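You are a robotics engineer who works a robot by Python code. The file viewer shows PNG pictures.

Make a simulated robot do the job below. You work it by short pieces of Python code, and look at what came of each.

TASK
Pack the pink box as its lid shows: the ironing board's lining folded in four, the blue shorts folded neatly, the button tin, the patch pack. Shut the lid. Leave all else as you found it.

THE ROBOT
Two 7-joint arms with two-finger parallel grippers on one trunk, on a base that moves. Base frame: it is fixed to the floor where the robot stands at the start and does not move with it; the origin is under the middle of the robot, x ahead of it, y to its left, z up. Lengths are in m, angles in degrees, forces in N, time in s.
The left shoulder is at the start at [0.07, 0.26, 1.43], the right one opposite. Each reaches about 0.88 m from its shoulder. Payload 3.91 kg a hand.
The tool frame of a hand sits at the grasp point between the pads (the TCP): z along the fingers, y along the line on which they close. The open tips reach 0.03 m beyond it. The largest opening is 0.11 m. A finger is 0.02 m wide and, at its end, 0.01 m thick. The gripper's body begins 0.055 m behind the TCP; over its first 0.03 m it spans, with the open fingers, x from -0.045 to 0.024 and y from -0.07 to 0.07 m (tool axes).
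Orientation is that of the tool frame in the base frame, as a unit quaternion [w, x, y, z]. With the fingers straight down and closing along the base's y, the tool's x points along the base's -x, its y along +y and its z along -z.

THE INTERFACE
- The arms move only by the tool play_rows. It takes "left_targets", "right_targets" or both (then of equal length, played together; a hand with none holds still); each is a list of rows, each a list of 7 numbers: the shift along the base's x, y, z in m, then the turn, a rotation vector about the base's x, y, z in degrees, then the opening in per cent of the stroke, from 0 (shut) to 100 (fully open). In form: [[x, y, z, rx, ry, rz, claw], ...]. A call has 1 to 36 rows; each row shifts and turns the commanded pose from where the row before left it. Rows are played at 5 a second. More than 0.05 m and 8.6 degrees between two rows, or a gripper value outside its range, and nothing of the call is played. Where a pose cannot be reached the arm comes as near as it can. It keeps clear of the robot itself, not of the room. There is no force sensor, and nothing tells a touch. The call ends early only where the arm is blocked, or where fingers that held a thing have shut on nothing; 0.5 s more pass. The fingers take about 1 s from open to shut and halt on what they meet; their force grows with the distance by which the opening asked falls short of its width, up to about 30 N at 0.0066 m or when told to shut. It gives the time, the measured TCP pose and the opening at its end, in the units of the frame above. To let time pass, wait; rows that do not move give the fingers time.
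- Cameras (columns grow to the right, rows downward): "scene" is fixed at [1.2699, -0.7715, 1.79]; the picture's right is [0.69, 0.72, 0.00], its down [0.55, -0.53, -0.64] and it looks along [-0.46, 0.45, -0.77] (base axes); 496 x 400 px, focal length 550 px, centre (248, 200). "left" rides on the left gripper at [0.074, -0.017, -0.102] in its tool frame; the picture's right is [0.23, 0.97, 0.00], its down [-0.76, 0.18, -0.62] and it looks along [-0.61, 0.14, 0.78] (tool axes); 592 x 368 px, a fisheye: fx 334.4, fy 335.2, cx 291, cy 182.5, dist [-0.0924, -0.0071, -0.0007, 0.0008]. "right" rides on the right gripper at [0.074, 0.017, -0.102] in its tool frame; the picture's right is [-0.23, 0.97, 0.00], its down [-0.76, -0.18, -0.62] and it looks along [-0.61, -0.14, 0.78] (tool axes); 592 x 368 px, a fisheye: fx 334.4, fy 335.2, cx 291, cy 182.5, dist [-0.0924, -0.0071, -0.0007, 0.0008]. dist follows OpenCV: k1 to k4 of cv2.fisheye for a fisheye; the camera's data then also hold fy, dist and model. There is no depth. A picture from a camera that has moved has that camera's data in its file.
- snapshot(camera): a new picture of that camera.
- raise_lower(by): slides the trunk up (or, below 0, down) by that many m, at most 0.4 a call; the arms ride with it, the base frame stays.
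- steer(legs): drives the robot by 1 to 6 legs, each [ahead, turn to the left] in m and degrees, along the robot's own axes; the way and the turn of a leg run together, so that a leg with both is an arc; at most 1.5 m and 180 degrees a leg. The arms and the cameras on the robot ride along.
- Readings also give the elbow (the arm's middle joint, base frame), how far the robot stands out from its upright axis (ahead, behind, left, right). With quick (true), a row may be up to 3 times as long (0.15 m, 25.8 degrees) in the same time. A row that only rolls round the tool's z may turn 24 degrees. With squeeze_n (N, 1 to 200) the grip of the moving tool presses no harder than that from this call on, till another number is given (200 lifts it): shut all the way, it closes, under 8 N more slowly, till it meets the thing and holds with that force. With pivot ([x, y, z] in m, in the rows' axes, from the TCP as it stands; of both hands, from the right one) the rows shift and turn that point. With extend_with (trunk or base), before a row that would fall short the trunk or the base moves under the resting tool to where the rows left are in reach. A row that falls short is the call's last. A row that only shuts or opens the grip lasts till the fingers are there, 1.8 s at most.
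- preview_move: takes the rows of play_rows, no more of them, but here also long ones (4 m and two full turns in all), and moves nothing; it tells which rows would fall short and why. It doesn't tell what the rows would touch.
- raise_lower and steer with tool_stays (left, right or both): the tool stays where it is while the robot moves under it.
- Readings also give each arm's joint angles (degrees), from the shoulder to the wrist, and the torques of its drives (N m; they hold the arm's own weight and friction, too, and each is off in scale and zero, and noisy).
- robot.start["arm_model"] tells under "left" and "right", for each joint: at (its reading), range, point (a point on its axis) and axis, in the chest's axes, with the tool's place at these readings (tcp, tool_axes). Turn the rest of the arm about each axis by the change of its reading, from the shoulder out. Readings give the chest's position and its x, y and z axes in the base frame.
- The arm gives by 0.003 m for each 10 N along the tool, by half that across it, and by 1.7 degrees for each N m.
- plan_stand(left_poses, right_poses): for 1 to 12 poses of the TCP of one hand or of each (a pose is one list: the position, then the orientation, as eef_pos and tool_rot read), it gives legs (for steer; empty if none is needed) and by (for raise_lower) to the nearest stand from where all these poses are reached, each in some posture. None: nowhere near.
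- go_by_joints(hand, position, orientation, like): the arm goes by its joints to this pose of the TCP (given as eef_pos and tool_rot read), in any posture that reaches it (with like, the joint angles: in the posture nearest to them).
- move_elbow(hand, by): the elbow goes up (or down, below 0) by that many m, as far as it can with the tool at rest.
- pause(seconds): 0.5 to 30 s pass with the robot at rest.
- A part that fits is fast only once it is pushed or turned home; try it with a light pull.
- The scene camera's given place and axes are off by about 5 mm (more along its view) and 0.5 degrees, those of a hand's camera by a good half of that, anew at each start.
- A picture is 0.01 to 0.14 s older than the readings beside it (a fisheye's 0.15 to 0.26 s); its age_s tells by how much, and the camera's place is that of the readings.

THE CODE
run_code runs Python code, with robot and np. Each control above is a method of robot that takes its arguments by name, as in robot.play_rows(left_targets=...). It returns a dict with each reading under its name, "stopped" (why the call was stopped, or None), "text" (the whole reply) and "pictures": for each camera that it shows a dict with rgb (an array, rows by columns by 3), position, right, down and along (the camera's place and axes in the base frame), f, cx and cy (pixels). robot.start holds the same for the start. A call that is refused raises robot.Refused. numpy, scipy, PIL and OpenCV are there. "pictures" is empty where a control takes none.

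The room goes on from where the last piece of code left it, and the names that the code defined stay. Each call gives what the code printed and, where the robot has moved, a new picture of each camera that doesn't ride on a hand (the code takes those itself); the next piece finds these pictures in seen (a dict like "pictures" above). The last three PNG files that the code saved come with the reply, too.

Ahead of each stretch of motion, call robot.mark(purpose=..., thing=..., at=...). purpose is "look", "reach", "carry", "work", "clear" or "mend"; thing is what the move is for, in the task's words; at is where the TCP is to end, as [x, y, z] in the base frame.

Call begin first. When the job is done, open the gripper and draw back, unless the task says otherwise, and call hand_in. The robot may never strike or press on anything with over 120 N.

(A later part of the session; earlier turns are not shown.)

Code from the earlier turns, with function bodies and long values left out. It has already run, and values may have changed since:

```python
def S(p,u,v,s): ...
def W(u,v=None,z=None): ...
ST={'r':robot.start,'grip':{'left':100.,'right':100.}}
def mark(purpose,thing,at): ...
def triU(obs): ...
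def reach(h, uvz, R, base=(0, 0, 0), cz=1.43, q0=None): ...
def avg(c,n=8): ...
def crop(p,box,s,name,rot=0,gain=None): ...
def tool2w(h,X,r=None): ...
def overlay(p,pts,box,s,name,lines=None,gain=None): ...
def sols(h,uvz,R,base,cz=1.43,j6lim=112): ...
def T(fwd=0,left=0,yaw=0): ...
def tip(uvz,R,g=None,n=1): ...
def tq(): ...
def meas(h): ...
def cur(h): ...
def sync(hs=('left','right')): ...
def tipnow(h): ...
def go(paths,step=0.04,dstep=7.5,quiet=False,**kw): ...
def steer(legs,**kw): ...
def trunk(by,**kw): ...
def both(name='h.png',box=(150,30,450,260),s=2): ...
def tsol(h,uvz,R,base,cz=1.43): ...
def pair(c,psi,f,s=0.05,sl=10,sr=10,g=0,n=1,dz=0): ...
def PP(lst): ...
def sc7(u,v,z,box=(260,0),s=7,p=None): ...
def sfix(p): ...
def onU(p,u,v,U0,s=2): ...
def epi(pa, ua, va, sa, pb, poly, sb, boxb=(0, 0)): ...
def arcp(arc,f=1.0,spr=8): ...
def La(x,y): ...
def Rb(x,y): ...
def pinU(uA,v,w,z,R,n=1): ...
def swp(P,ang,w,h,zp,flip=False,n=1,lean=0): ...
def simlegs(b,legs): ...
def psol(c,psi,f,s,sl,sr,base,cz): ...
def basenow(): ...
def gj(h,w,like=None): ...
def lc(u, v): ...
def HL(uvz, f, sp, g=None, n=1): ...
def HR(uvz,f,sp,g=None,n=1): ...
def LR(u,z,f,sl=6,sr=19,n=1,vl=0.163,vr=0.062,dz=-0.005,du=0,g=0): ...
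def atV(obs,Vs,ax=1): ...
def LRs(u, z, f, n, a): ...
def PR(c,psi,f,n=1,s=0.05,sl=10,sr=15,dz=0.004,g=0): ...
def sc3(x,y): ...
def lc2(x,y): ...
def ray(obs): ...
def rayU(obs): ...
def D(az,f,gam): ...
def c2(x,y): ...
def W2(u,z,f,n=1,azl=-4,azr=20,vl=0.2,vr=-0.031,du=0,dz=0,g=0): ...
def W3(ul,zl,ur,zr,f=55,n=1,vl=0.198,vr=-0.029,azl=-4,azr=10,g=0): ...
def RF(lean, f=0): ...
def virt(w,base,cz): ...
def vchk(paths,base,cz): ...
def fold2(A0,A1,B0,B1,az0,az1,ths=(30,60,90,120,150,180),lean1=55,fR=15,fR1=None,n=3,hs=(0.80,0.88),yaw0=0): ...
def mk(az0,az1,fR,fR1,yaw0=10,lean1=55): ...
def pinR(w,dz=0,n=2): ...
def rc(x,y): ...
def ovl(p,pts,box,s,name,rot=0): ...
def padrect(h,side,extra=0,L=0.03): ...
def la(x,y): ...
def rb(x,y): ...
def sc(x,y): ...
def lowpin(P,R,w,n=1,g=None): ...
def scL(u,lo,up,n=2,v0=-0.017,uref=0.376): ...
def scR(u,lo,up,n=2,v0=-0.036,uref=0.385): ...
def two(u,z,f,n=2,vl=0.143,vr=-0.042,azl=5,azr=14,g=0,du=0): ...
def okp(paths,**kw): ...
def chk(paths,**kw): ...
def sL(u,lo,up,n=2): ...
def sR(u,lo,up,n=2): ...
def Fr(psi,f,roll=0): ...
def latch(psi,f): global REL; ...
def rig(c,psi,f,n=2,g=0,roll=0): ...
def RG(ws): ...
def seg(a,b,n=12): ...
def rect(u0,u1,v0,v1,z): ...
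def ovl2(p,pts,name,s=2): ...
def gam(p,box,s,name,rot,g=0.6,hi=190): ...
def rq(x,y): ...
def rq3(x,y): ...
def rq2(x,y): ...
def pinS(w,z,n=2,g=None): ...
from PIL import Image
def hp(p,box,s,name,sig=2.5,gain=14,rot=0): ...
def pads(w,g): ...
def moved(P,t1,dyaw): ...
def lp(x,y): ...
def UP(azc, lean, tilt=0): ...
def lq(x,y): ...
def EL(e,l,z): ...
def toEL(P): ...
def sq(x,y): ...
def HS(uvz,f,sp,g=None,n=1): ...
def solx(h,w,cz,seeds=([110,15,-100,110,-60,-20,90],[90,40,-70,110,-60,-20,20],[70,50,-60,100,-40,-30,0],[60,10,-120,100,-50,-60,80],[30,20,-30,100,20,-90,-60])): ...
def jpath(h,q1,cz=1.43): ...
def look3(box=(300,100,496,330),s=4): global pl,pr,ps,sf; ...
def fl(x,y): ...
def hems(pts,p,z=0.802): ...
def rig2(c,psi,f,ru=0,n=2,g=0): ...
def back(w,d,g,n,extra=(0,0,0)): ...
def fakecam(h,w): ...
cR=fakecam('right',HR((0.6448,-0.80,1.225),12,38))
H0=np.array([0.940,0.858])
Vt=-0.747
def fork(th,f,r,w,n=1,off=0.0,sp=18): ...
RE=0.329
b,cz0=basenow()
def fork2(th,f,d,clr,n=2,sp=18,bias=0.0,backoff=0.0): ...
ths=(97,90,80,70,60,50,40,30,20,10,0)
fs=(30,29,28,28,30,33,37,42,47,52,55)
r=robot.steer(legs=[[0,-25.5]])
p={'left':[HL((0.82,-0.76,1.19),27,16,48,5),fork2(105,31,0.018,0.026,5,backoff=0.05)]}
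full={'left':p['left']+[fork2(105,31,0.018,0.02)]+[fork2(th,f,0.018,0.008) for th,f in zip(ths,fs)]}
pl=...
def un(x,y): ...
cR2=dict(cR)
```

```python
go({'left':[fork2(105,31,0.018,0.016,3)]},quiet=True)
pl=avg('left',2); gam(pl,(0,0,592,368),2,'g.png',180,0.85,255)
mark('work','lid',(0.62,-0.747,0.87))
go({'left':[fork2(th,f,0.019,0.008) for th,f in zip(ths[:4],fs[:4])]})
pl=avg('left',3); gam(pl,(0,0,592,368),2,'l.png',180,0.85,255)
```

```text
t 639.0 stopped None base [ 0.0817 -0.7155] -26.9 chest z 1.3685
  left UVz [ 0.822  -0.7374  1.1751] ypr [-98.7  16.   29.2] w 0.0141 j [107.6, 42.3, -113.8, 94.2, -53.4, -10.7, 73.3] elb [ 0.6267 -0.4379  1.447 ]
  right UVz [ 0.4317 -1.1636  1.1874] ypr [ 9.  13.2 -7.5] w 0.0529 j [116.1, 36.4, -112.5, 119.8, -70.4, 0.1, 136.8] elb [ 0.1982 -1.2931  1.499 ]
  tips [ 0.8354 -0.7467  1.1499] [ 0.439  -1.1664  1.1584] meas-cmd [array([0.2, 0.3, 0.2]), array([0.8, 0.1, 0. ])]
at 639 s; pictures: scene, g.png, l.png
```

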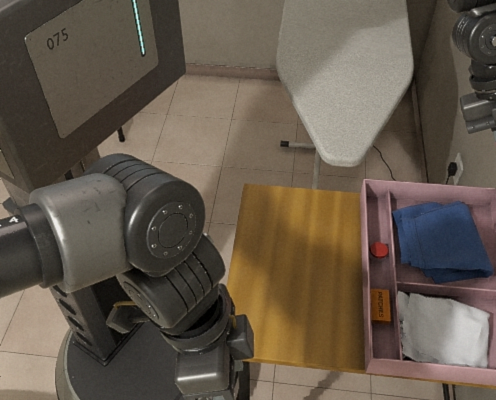

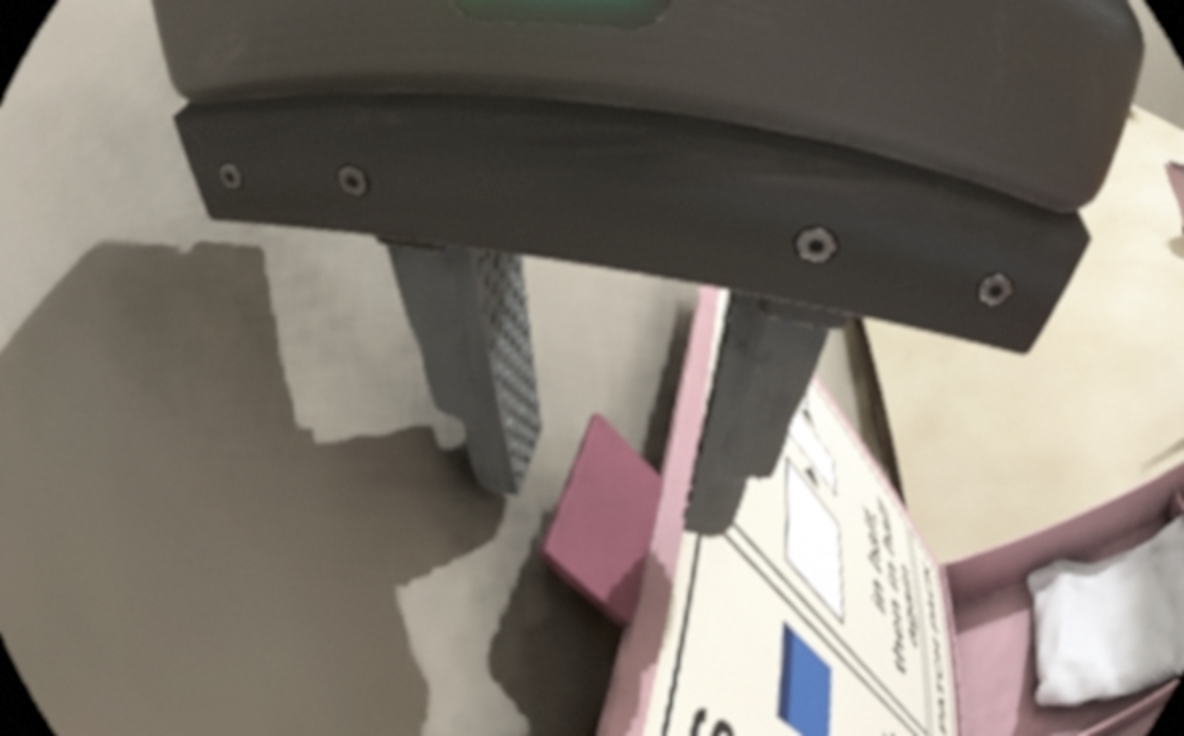

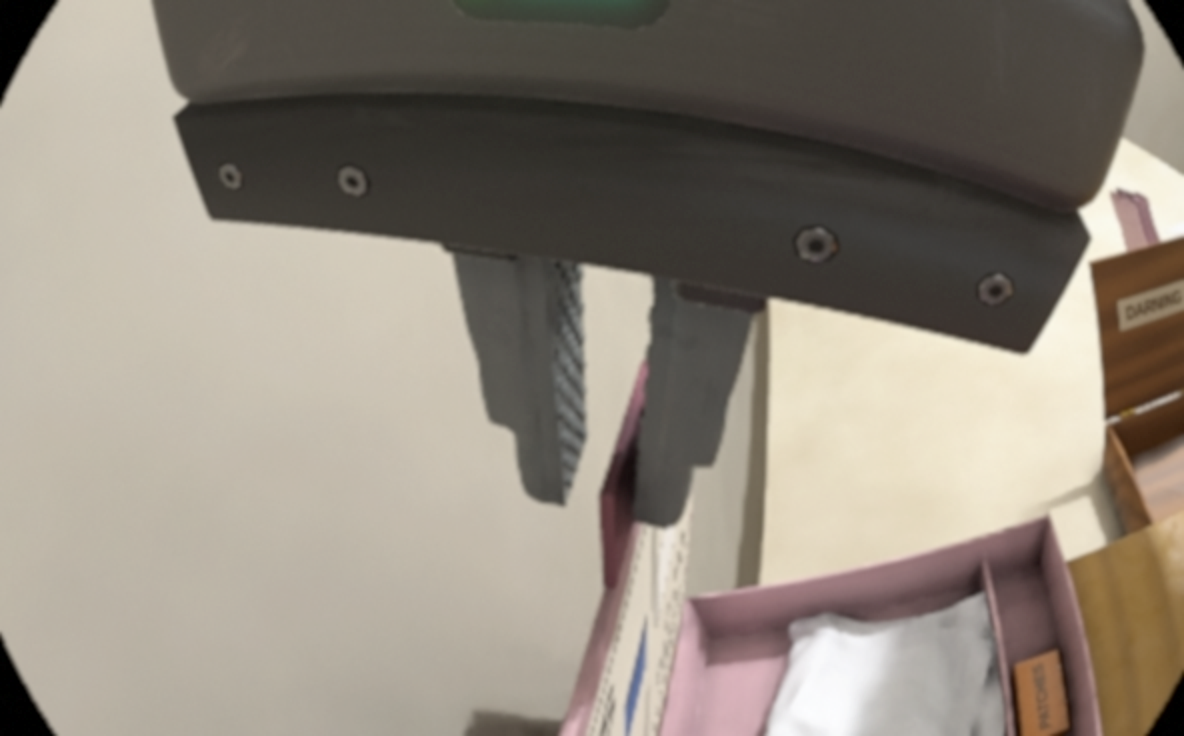

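```python
p={'left':[fork2(th,f,0.019,0.009) for th,f in zip(ths[4:-1],fs[4:-1])]+[fork2(4,54,0.018,0.010,2),fork2(0.3,55,0.018,0.011,3)]}
if chk(p):
    go(p); pl=avg('left',4); gam(pl,(0,0,592,368),2,'l.png',180,0.85,255); ps=avg('scene',4); gam(ps,(280,130,496,400),4,'s.png',0,0.85,240)
```

```text
17 rows: every row is in reach
t 642.8 stopped None base [ 0.0817 -0.7155] -26.9 chest z 1.3689
  left UVz [ 0.6071 -0.7379  0.8709] ypr [-105.1   10.2   56.5] w 0.0281 j [71.0, 10.4, -146.4, 102.8, -52.0, -86.5, 122.0] elb [ 0.5954 -0.6263  1.222 ]
  right UVz [ 0.4316 -1.1635  1.1872] ypr [ 9.  13.2 -7.5] w 0.0529 j [116.0, 36.4, -112.5, 119.8, -70.3, 0.0, 136.8] elb [ 0.1989 -1.2923  1.499 ]
  tips [ 0.6304 -0.7472  0.8546] [ 0.4389 -1.1663  1.1582] meas-cmd [array([ 1.1, -0.2,  0. ]), array([ 0.7,  0.2, -0.2])]
at 643 s; pictures: scene, l.png, s.png
```

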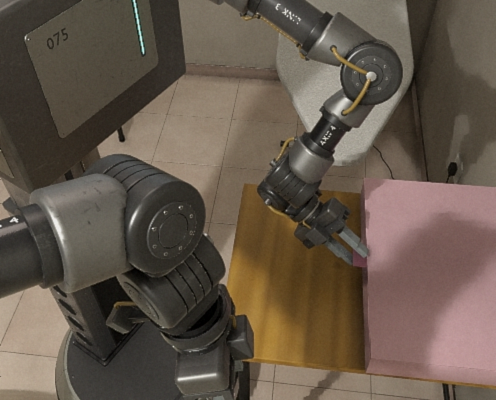

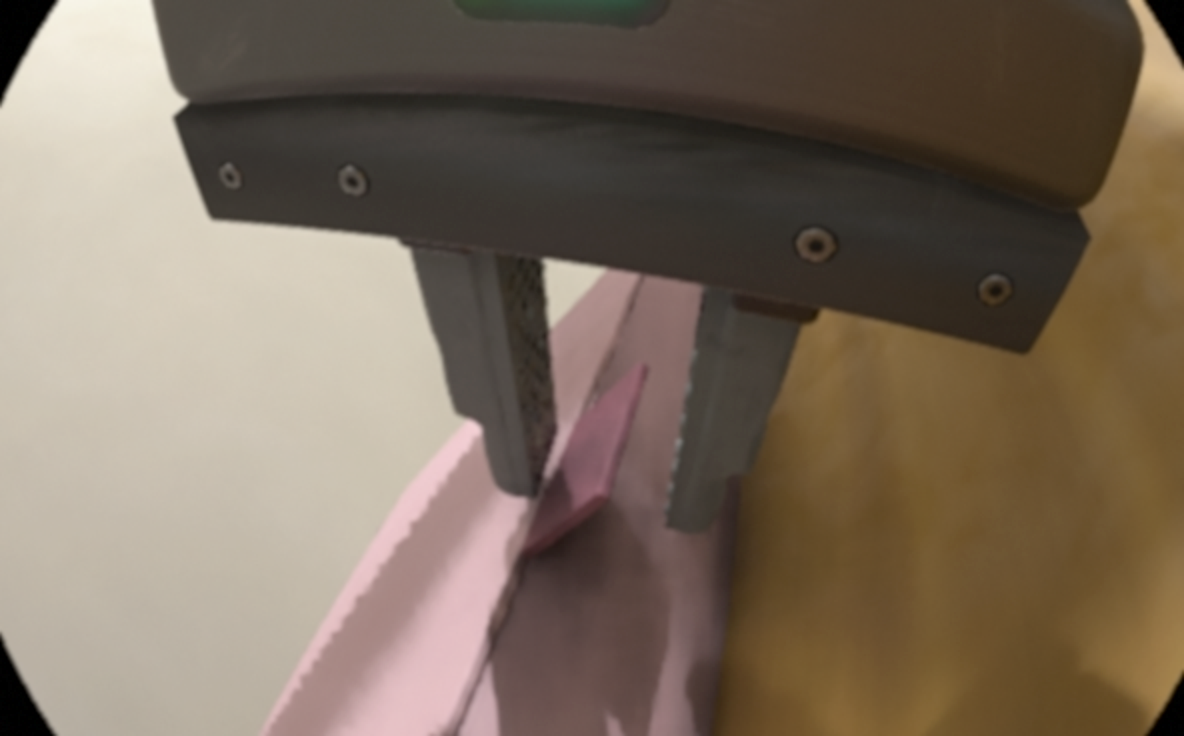

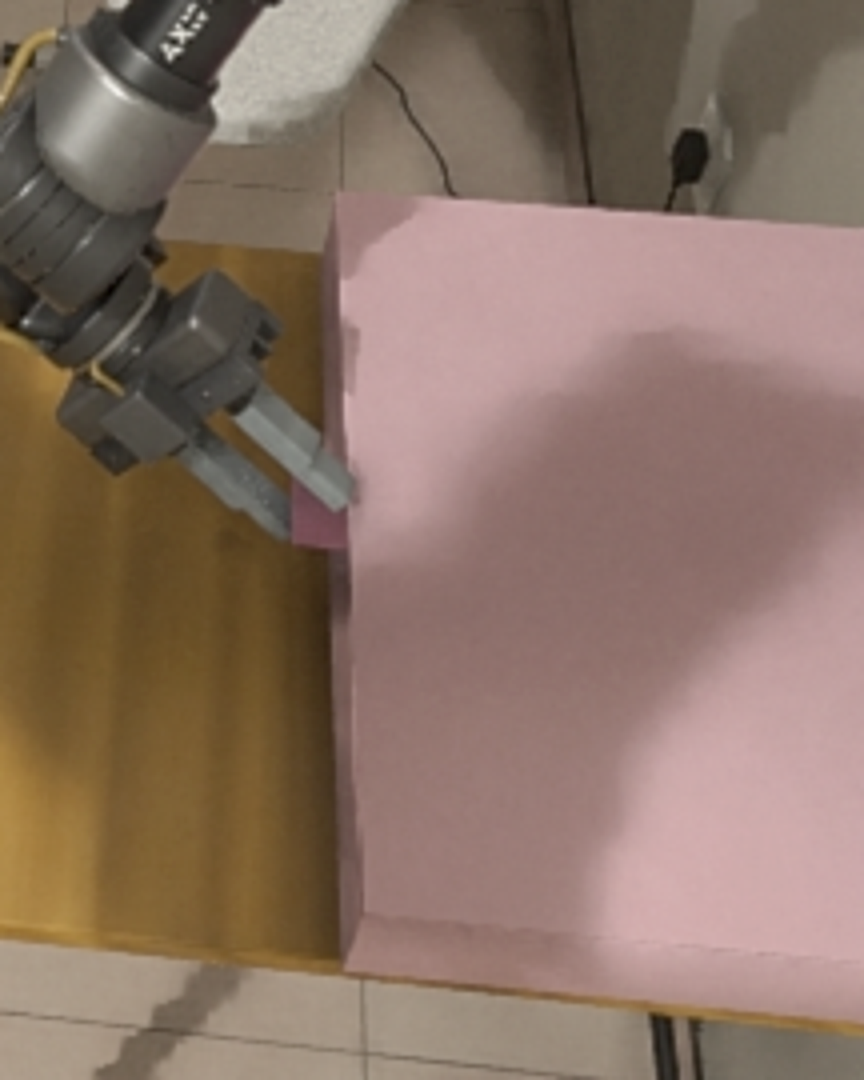

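```python
mark('clear','lid',(0.52,-0.60,0.98))
p={'left':[HL((0.592,-0.735,0.874),55,18,32,3),HL((0.545,-0.66,0.925),45,18,70,4),HL((0.52,-0.60,0.985),35,18,90,3)]}
if chk(p):
    go({'left':p['left'][:1]},quiet=True); pq=avg('left',3); gam(pq,(0,0,592,368),2,'g.png',180,0.85,255)
    go({'left':p['left'][1:]})
pl=avg('left',6); gam(pl,(0,0,592,368),2,'l.png',180,0.85,255); ps=avg('scene',6)
im=np.concatenate([np.asarray(robot.start['pictures']['scene']['rgb']),np.clip(np.asarray(ps['rgb']),0,255).astype(np.uint8)],1)
Image.fromarray(im).resize((1488,600),Image.BICUBIC).save('s.png')
```

```text
10 rows: left hand would fall short: row 9, 10 (row 9: joint 4 at its end (1 is at the shoulder); short by 0.007 m and 1.0 degrees; the last pose is in reach with the trunk moved by 0.05 m; with extend_with the robot looks for a place from which the rows are in reach)
at 643 s; pictures: scene, l.png, s.png
```

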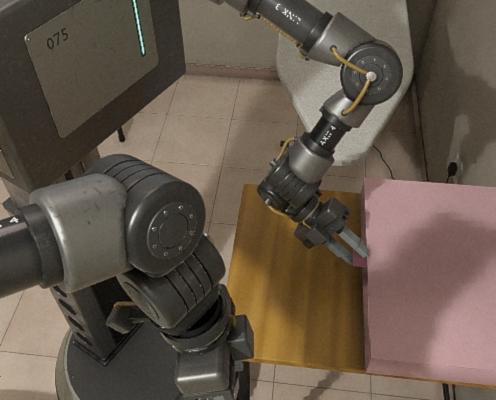

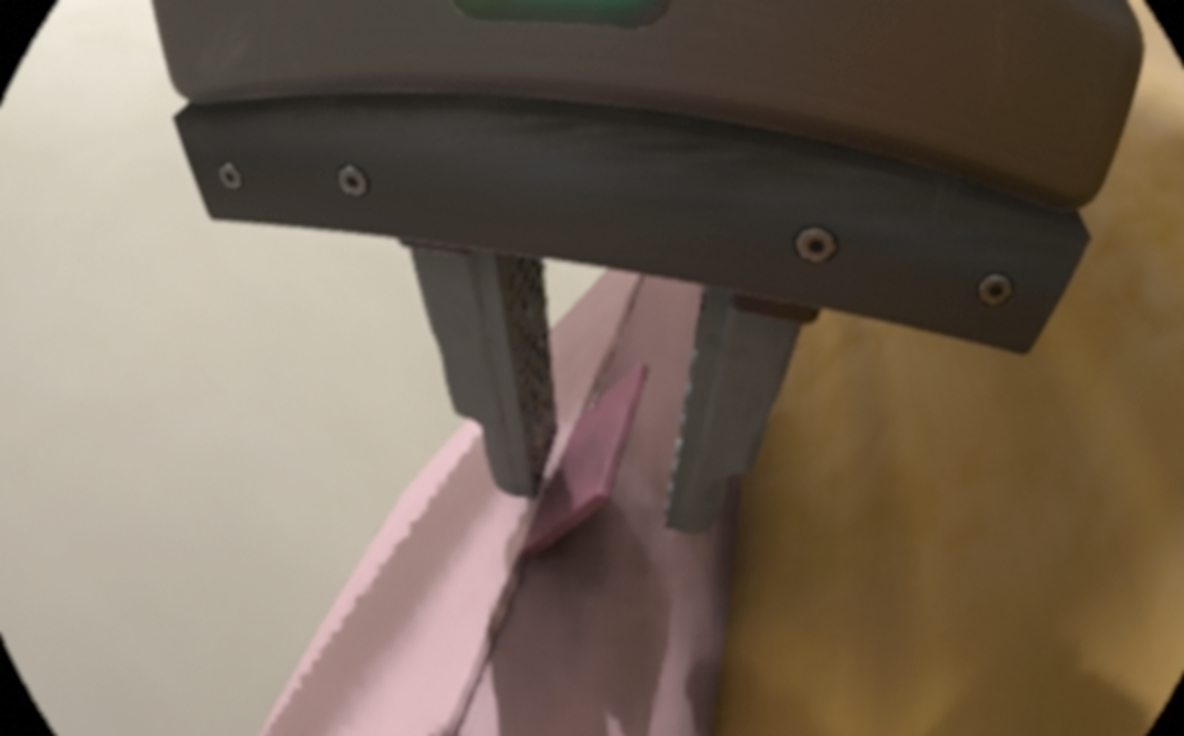

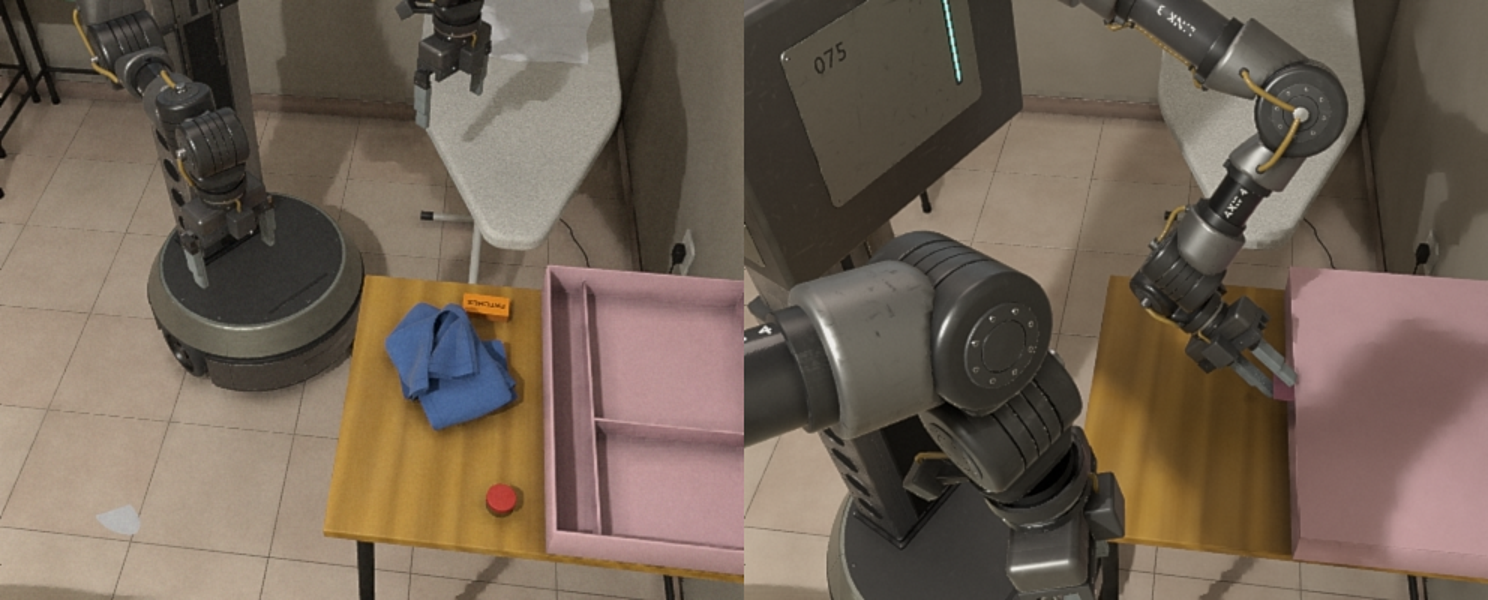

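```python
mark('clear','lid',(0.54,-0.73,0.97))
p={'left':[HL((0.592,-0.738,0.874),55,18,32,3),HL((0.555,-0.735,0.915),45,18,70,3),HL((0.54,-0.73,0.97),33,18,90,3)]}
if chk(p):
    go({'left':p['left'][:1]},quiet=True); pq=avg('left',3); gam(pq,(0,0,592,368),2,'g.png',180,0.85,255)
    go({'left':p['left'][1:]})
    pl=avg('left',6); gam(pl,(0,0,592,368),2,'l.png',180,0.85,255); ps=avg('scene',6); gam(ps,(280,130,496,400),4,'s.png',0,0.85,240)
```

```text
9 rows: every row is in reach
t 645.6 stopped None base [ 0.0817 -0.7155] -26.9 chest z 1.3692
  left UVz [ 0.525  -0.7214  0.9938] ypr [-100.    14.7   34.3] w 0.0992 j [28.0, 44.1, -77.4, 137.6, 19.5, -90.8, -6.2] elb [ 0.5005 -0.3661  1.114 ]
  right UVz [ 0.4315 -1.164   1.187 ] ypr [ 8.9 13.2 -7.5] w 0.0529 j [115.9, 36.4, -112.5, 119.8, -70.3, 0.0, 136.8] elb [ 0.1982 -1.2931  1.499 ]
  tips [ 0.5406 -0.7306  0.9698] [ 0.4388 -1.1668  1.158 ] meas-cmd [array([ 0.6, -0.7, -0.1]), array([ 0.6, -0.2, -0.4])]
at 646 s; pictures: scene, g.png, l.png, s.png
```

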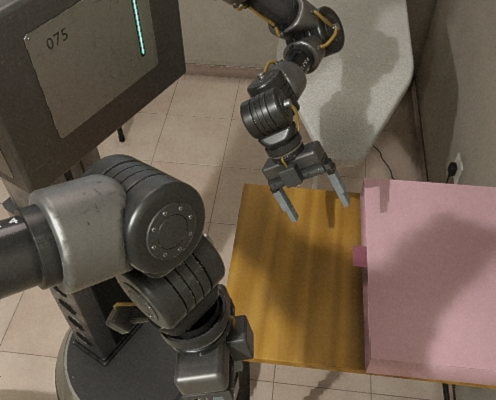

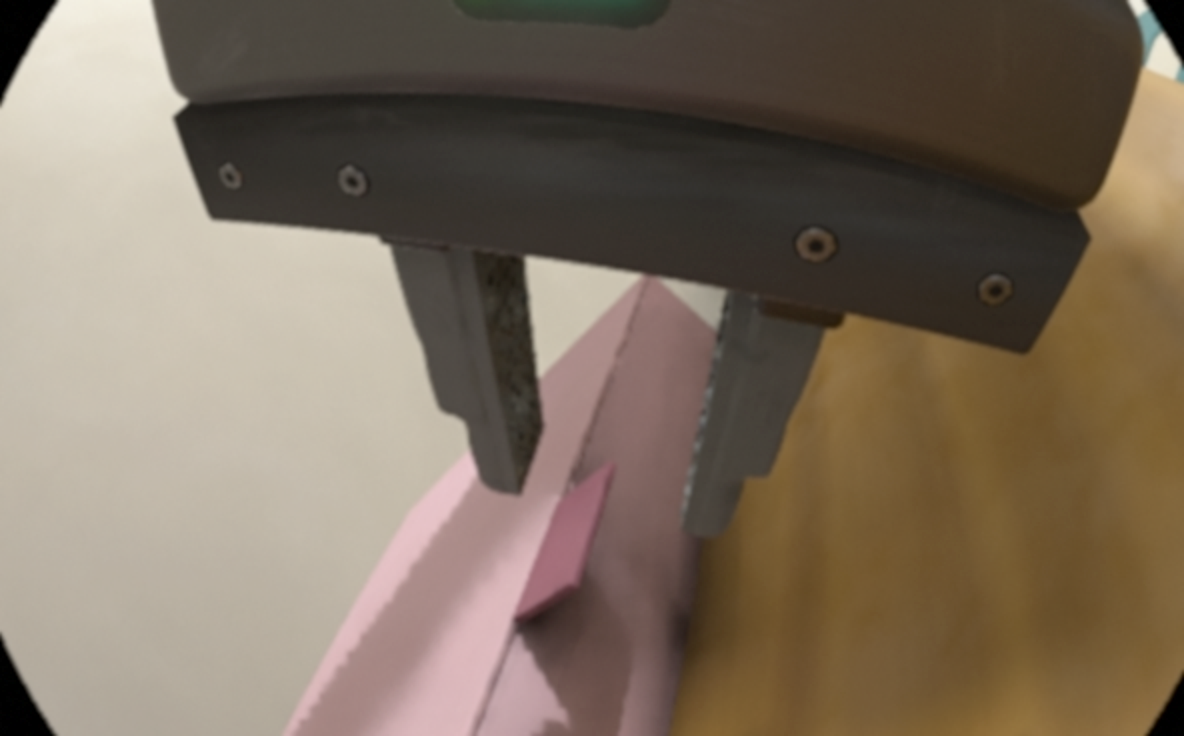

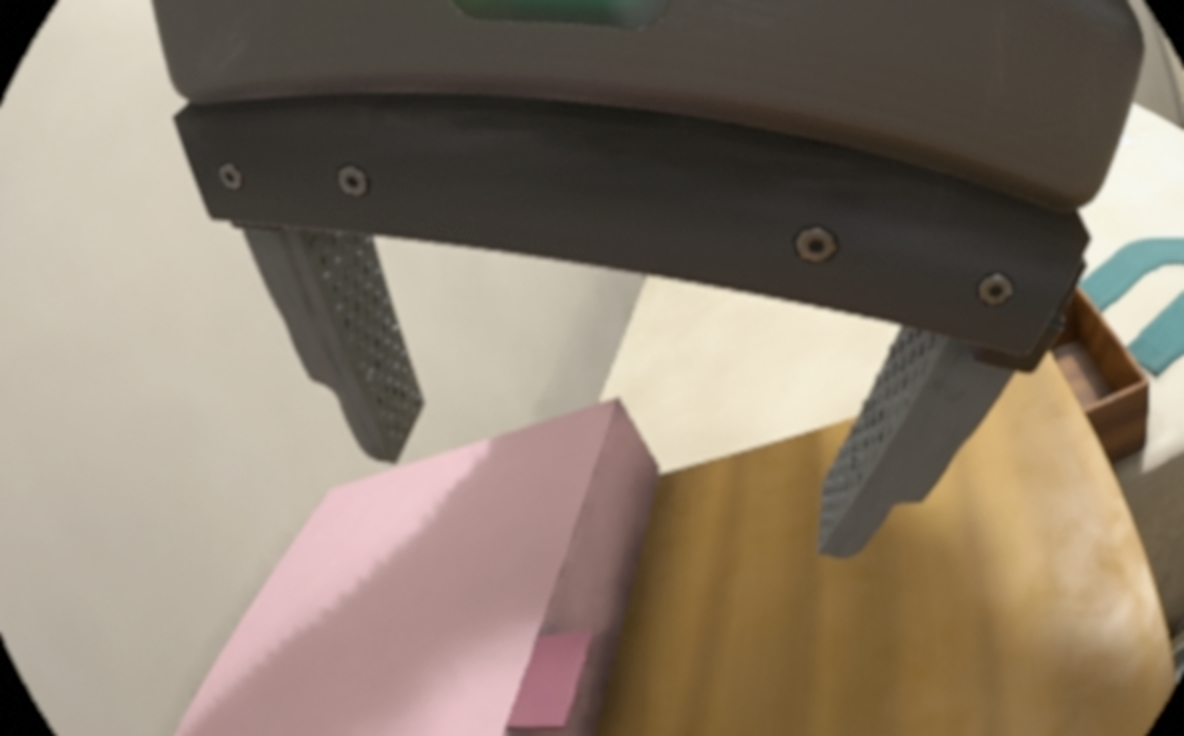

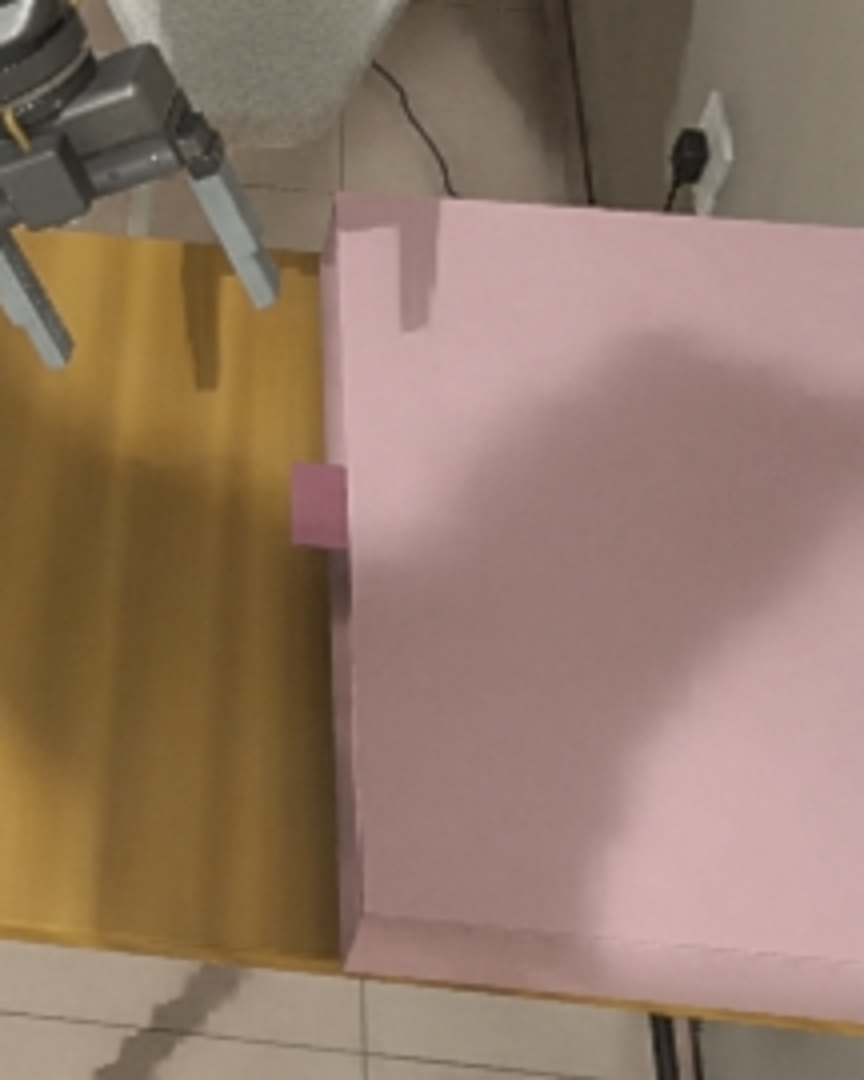

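Request:
hand_in()

```text
Handed in.
```

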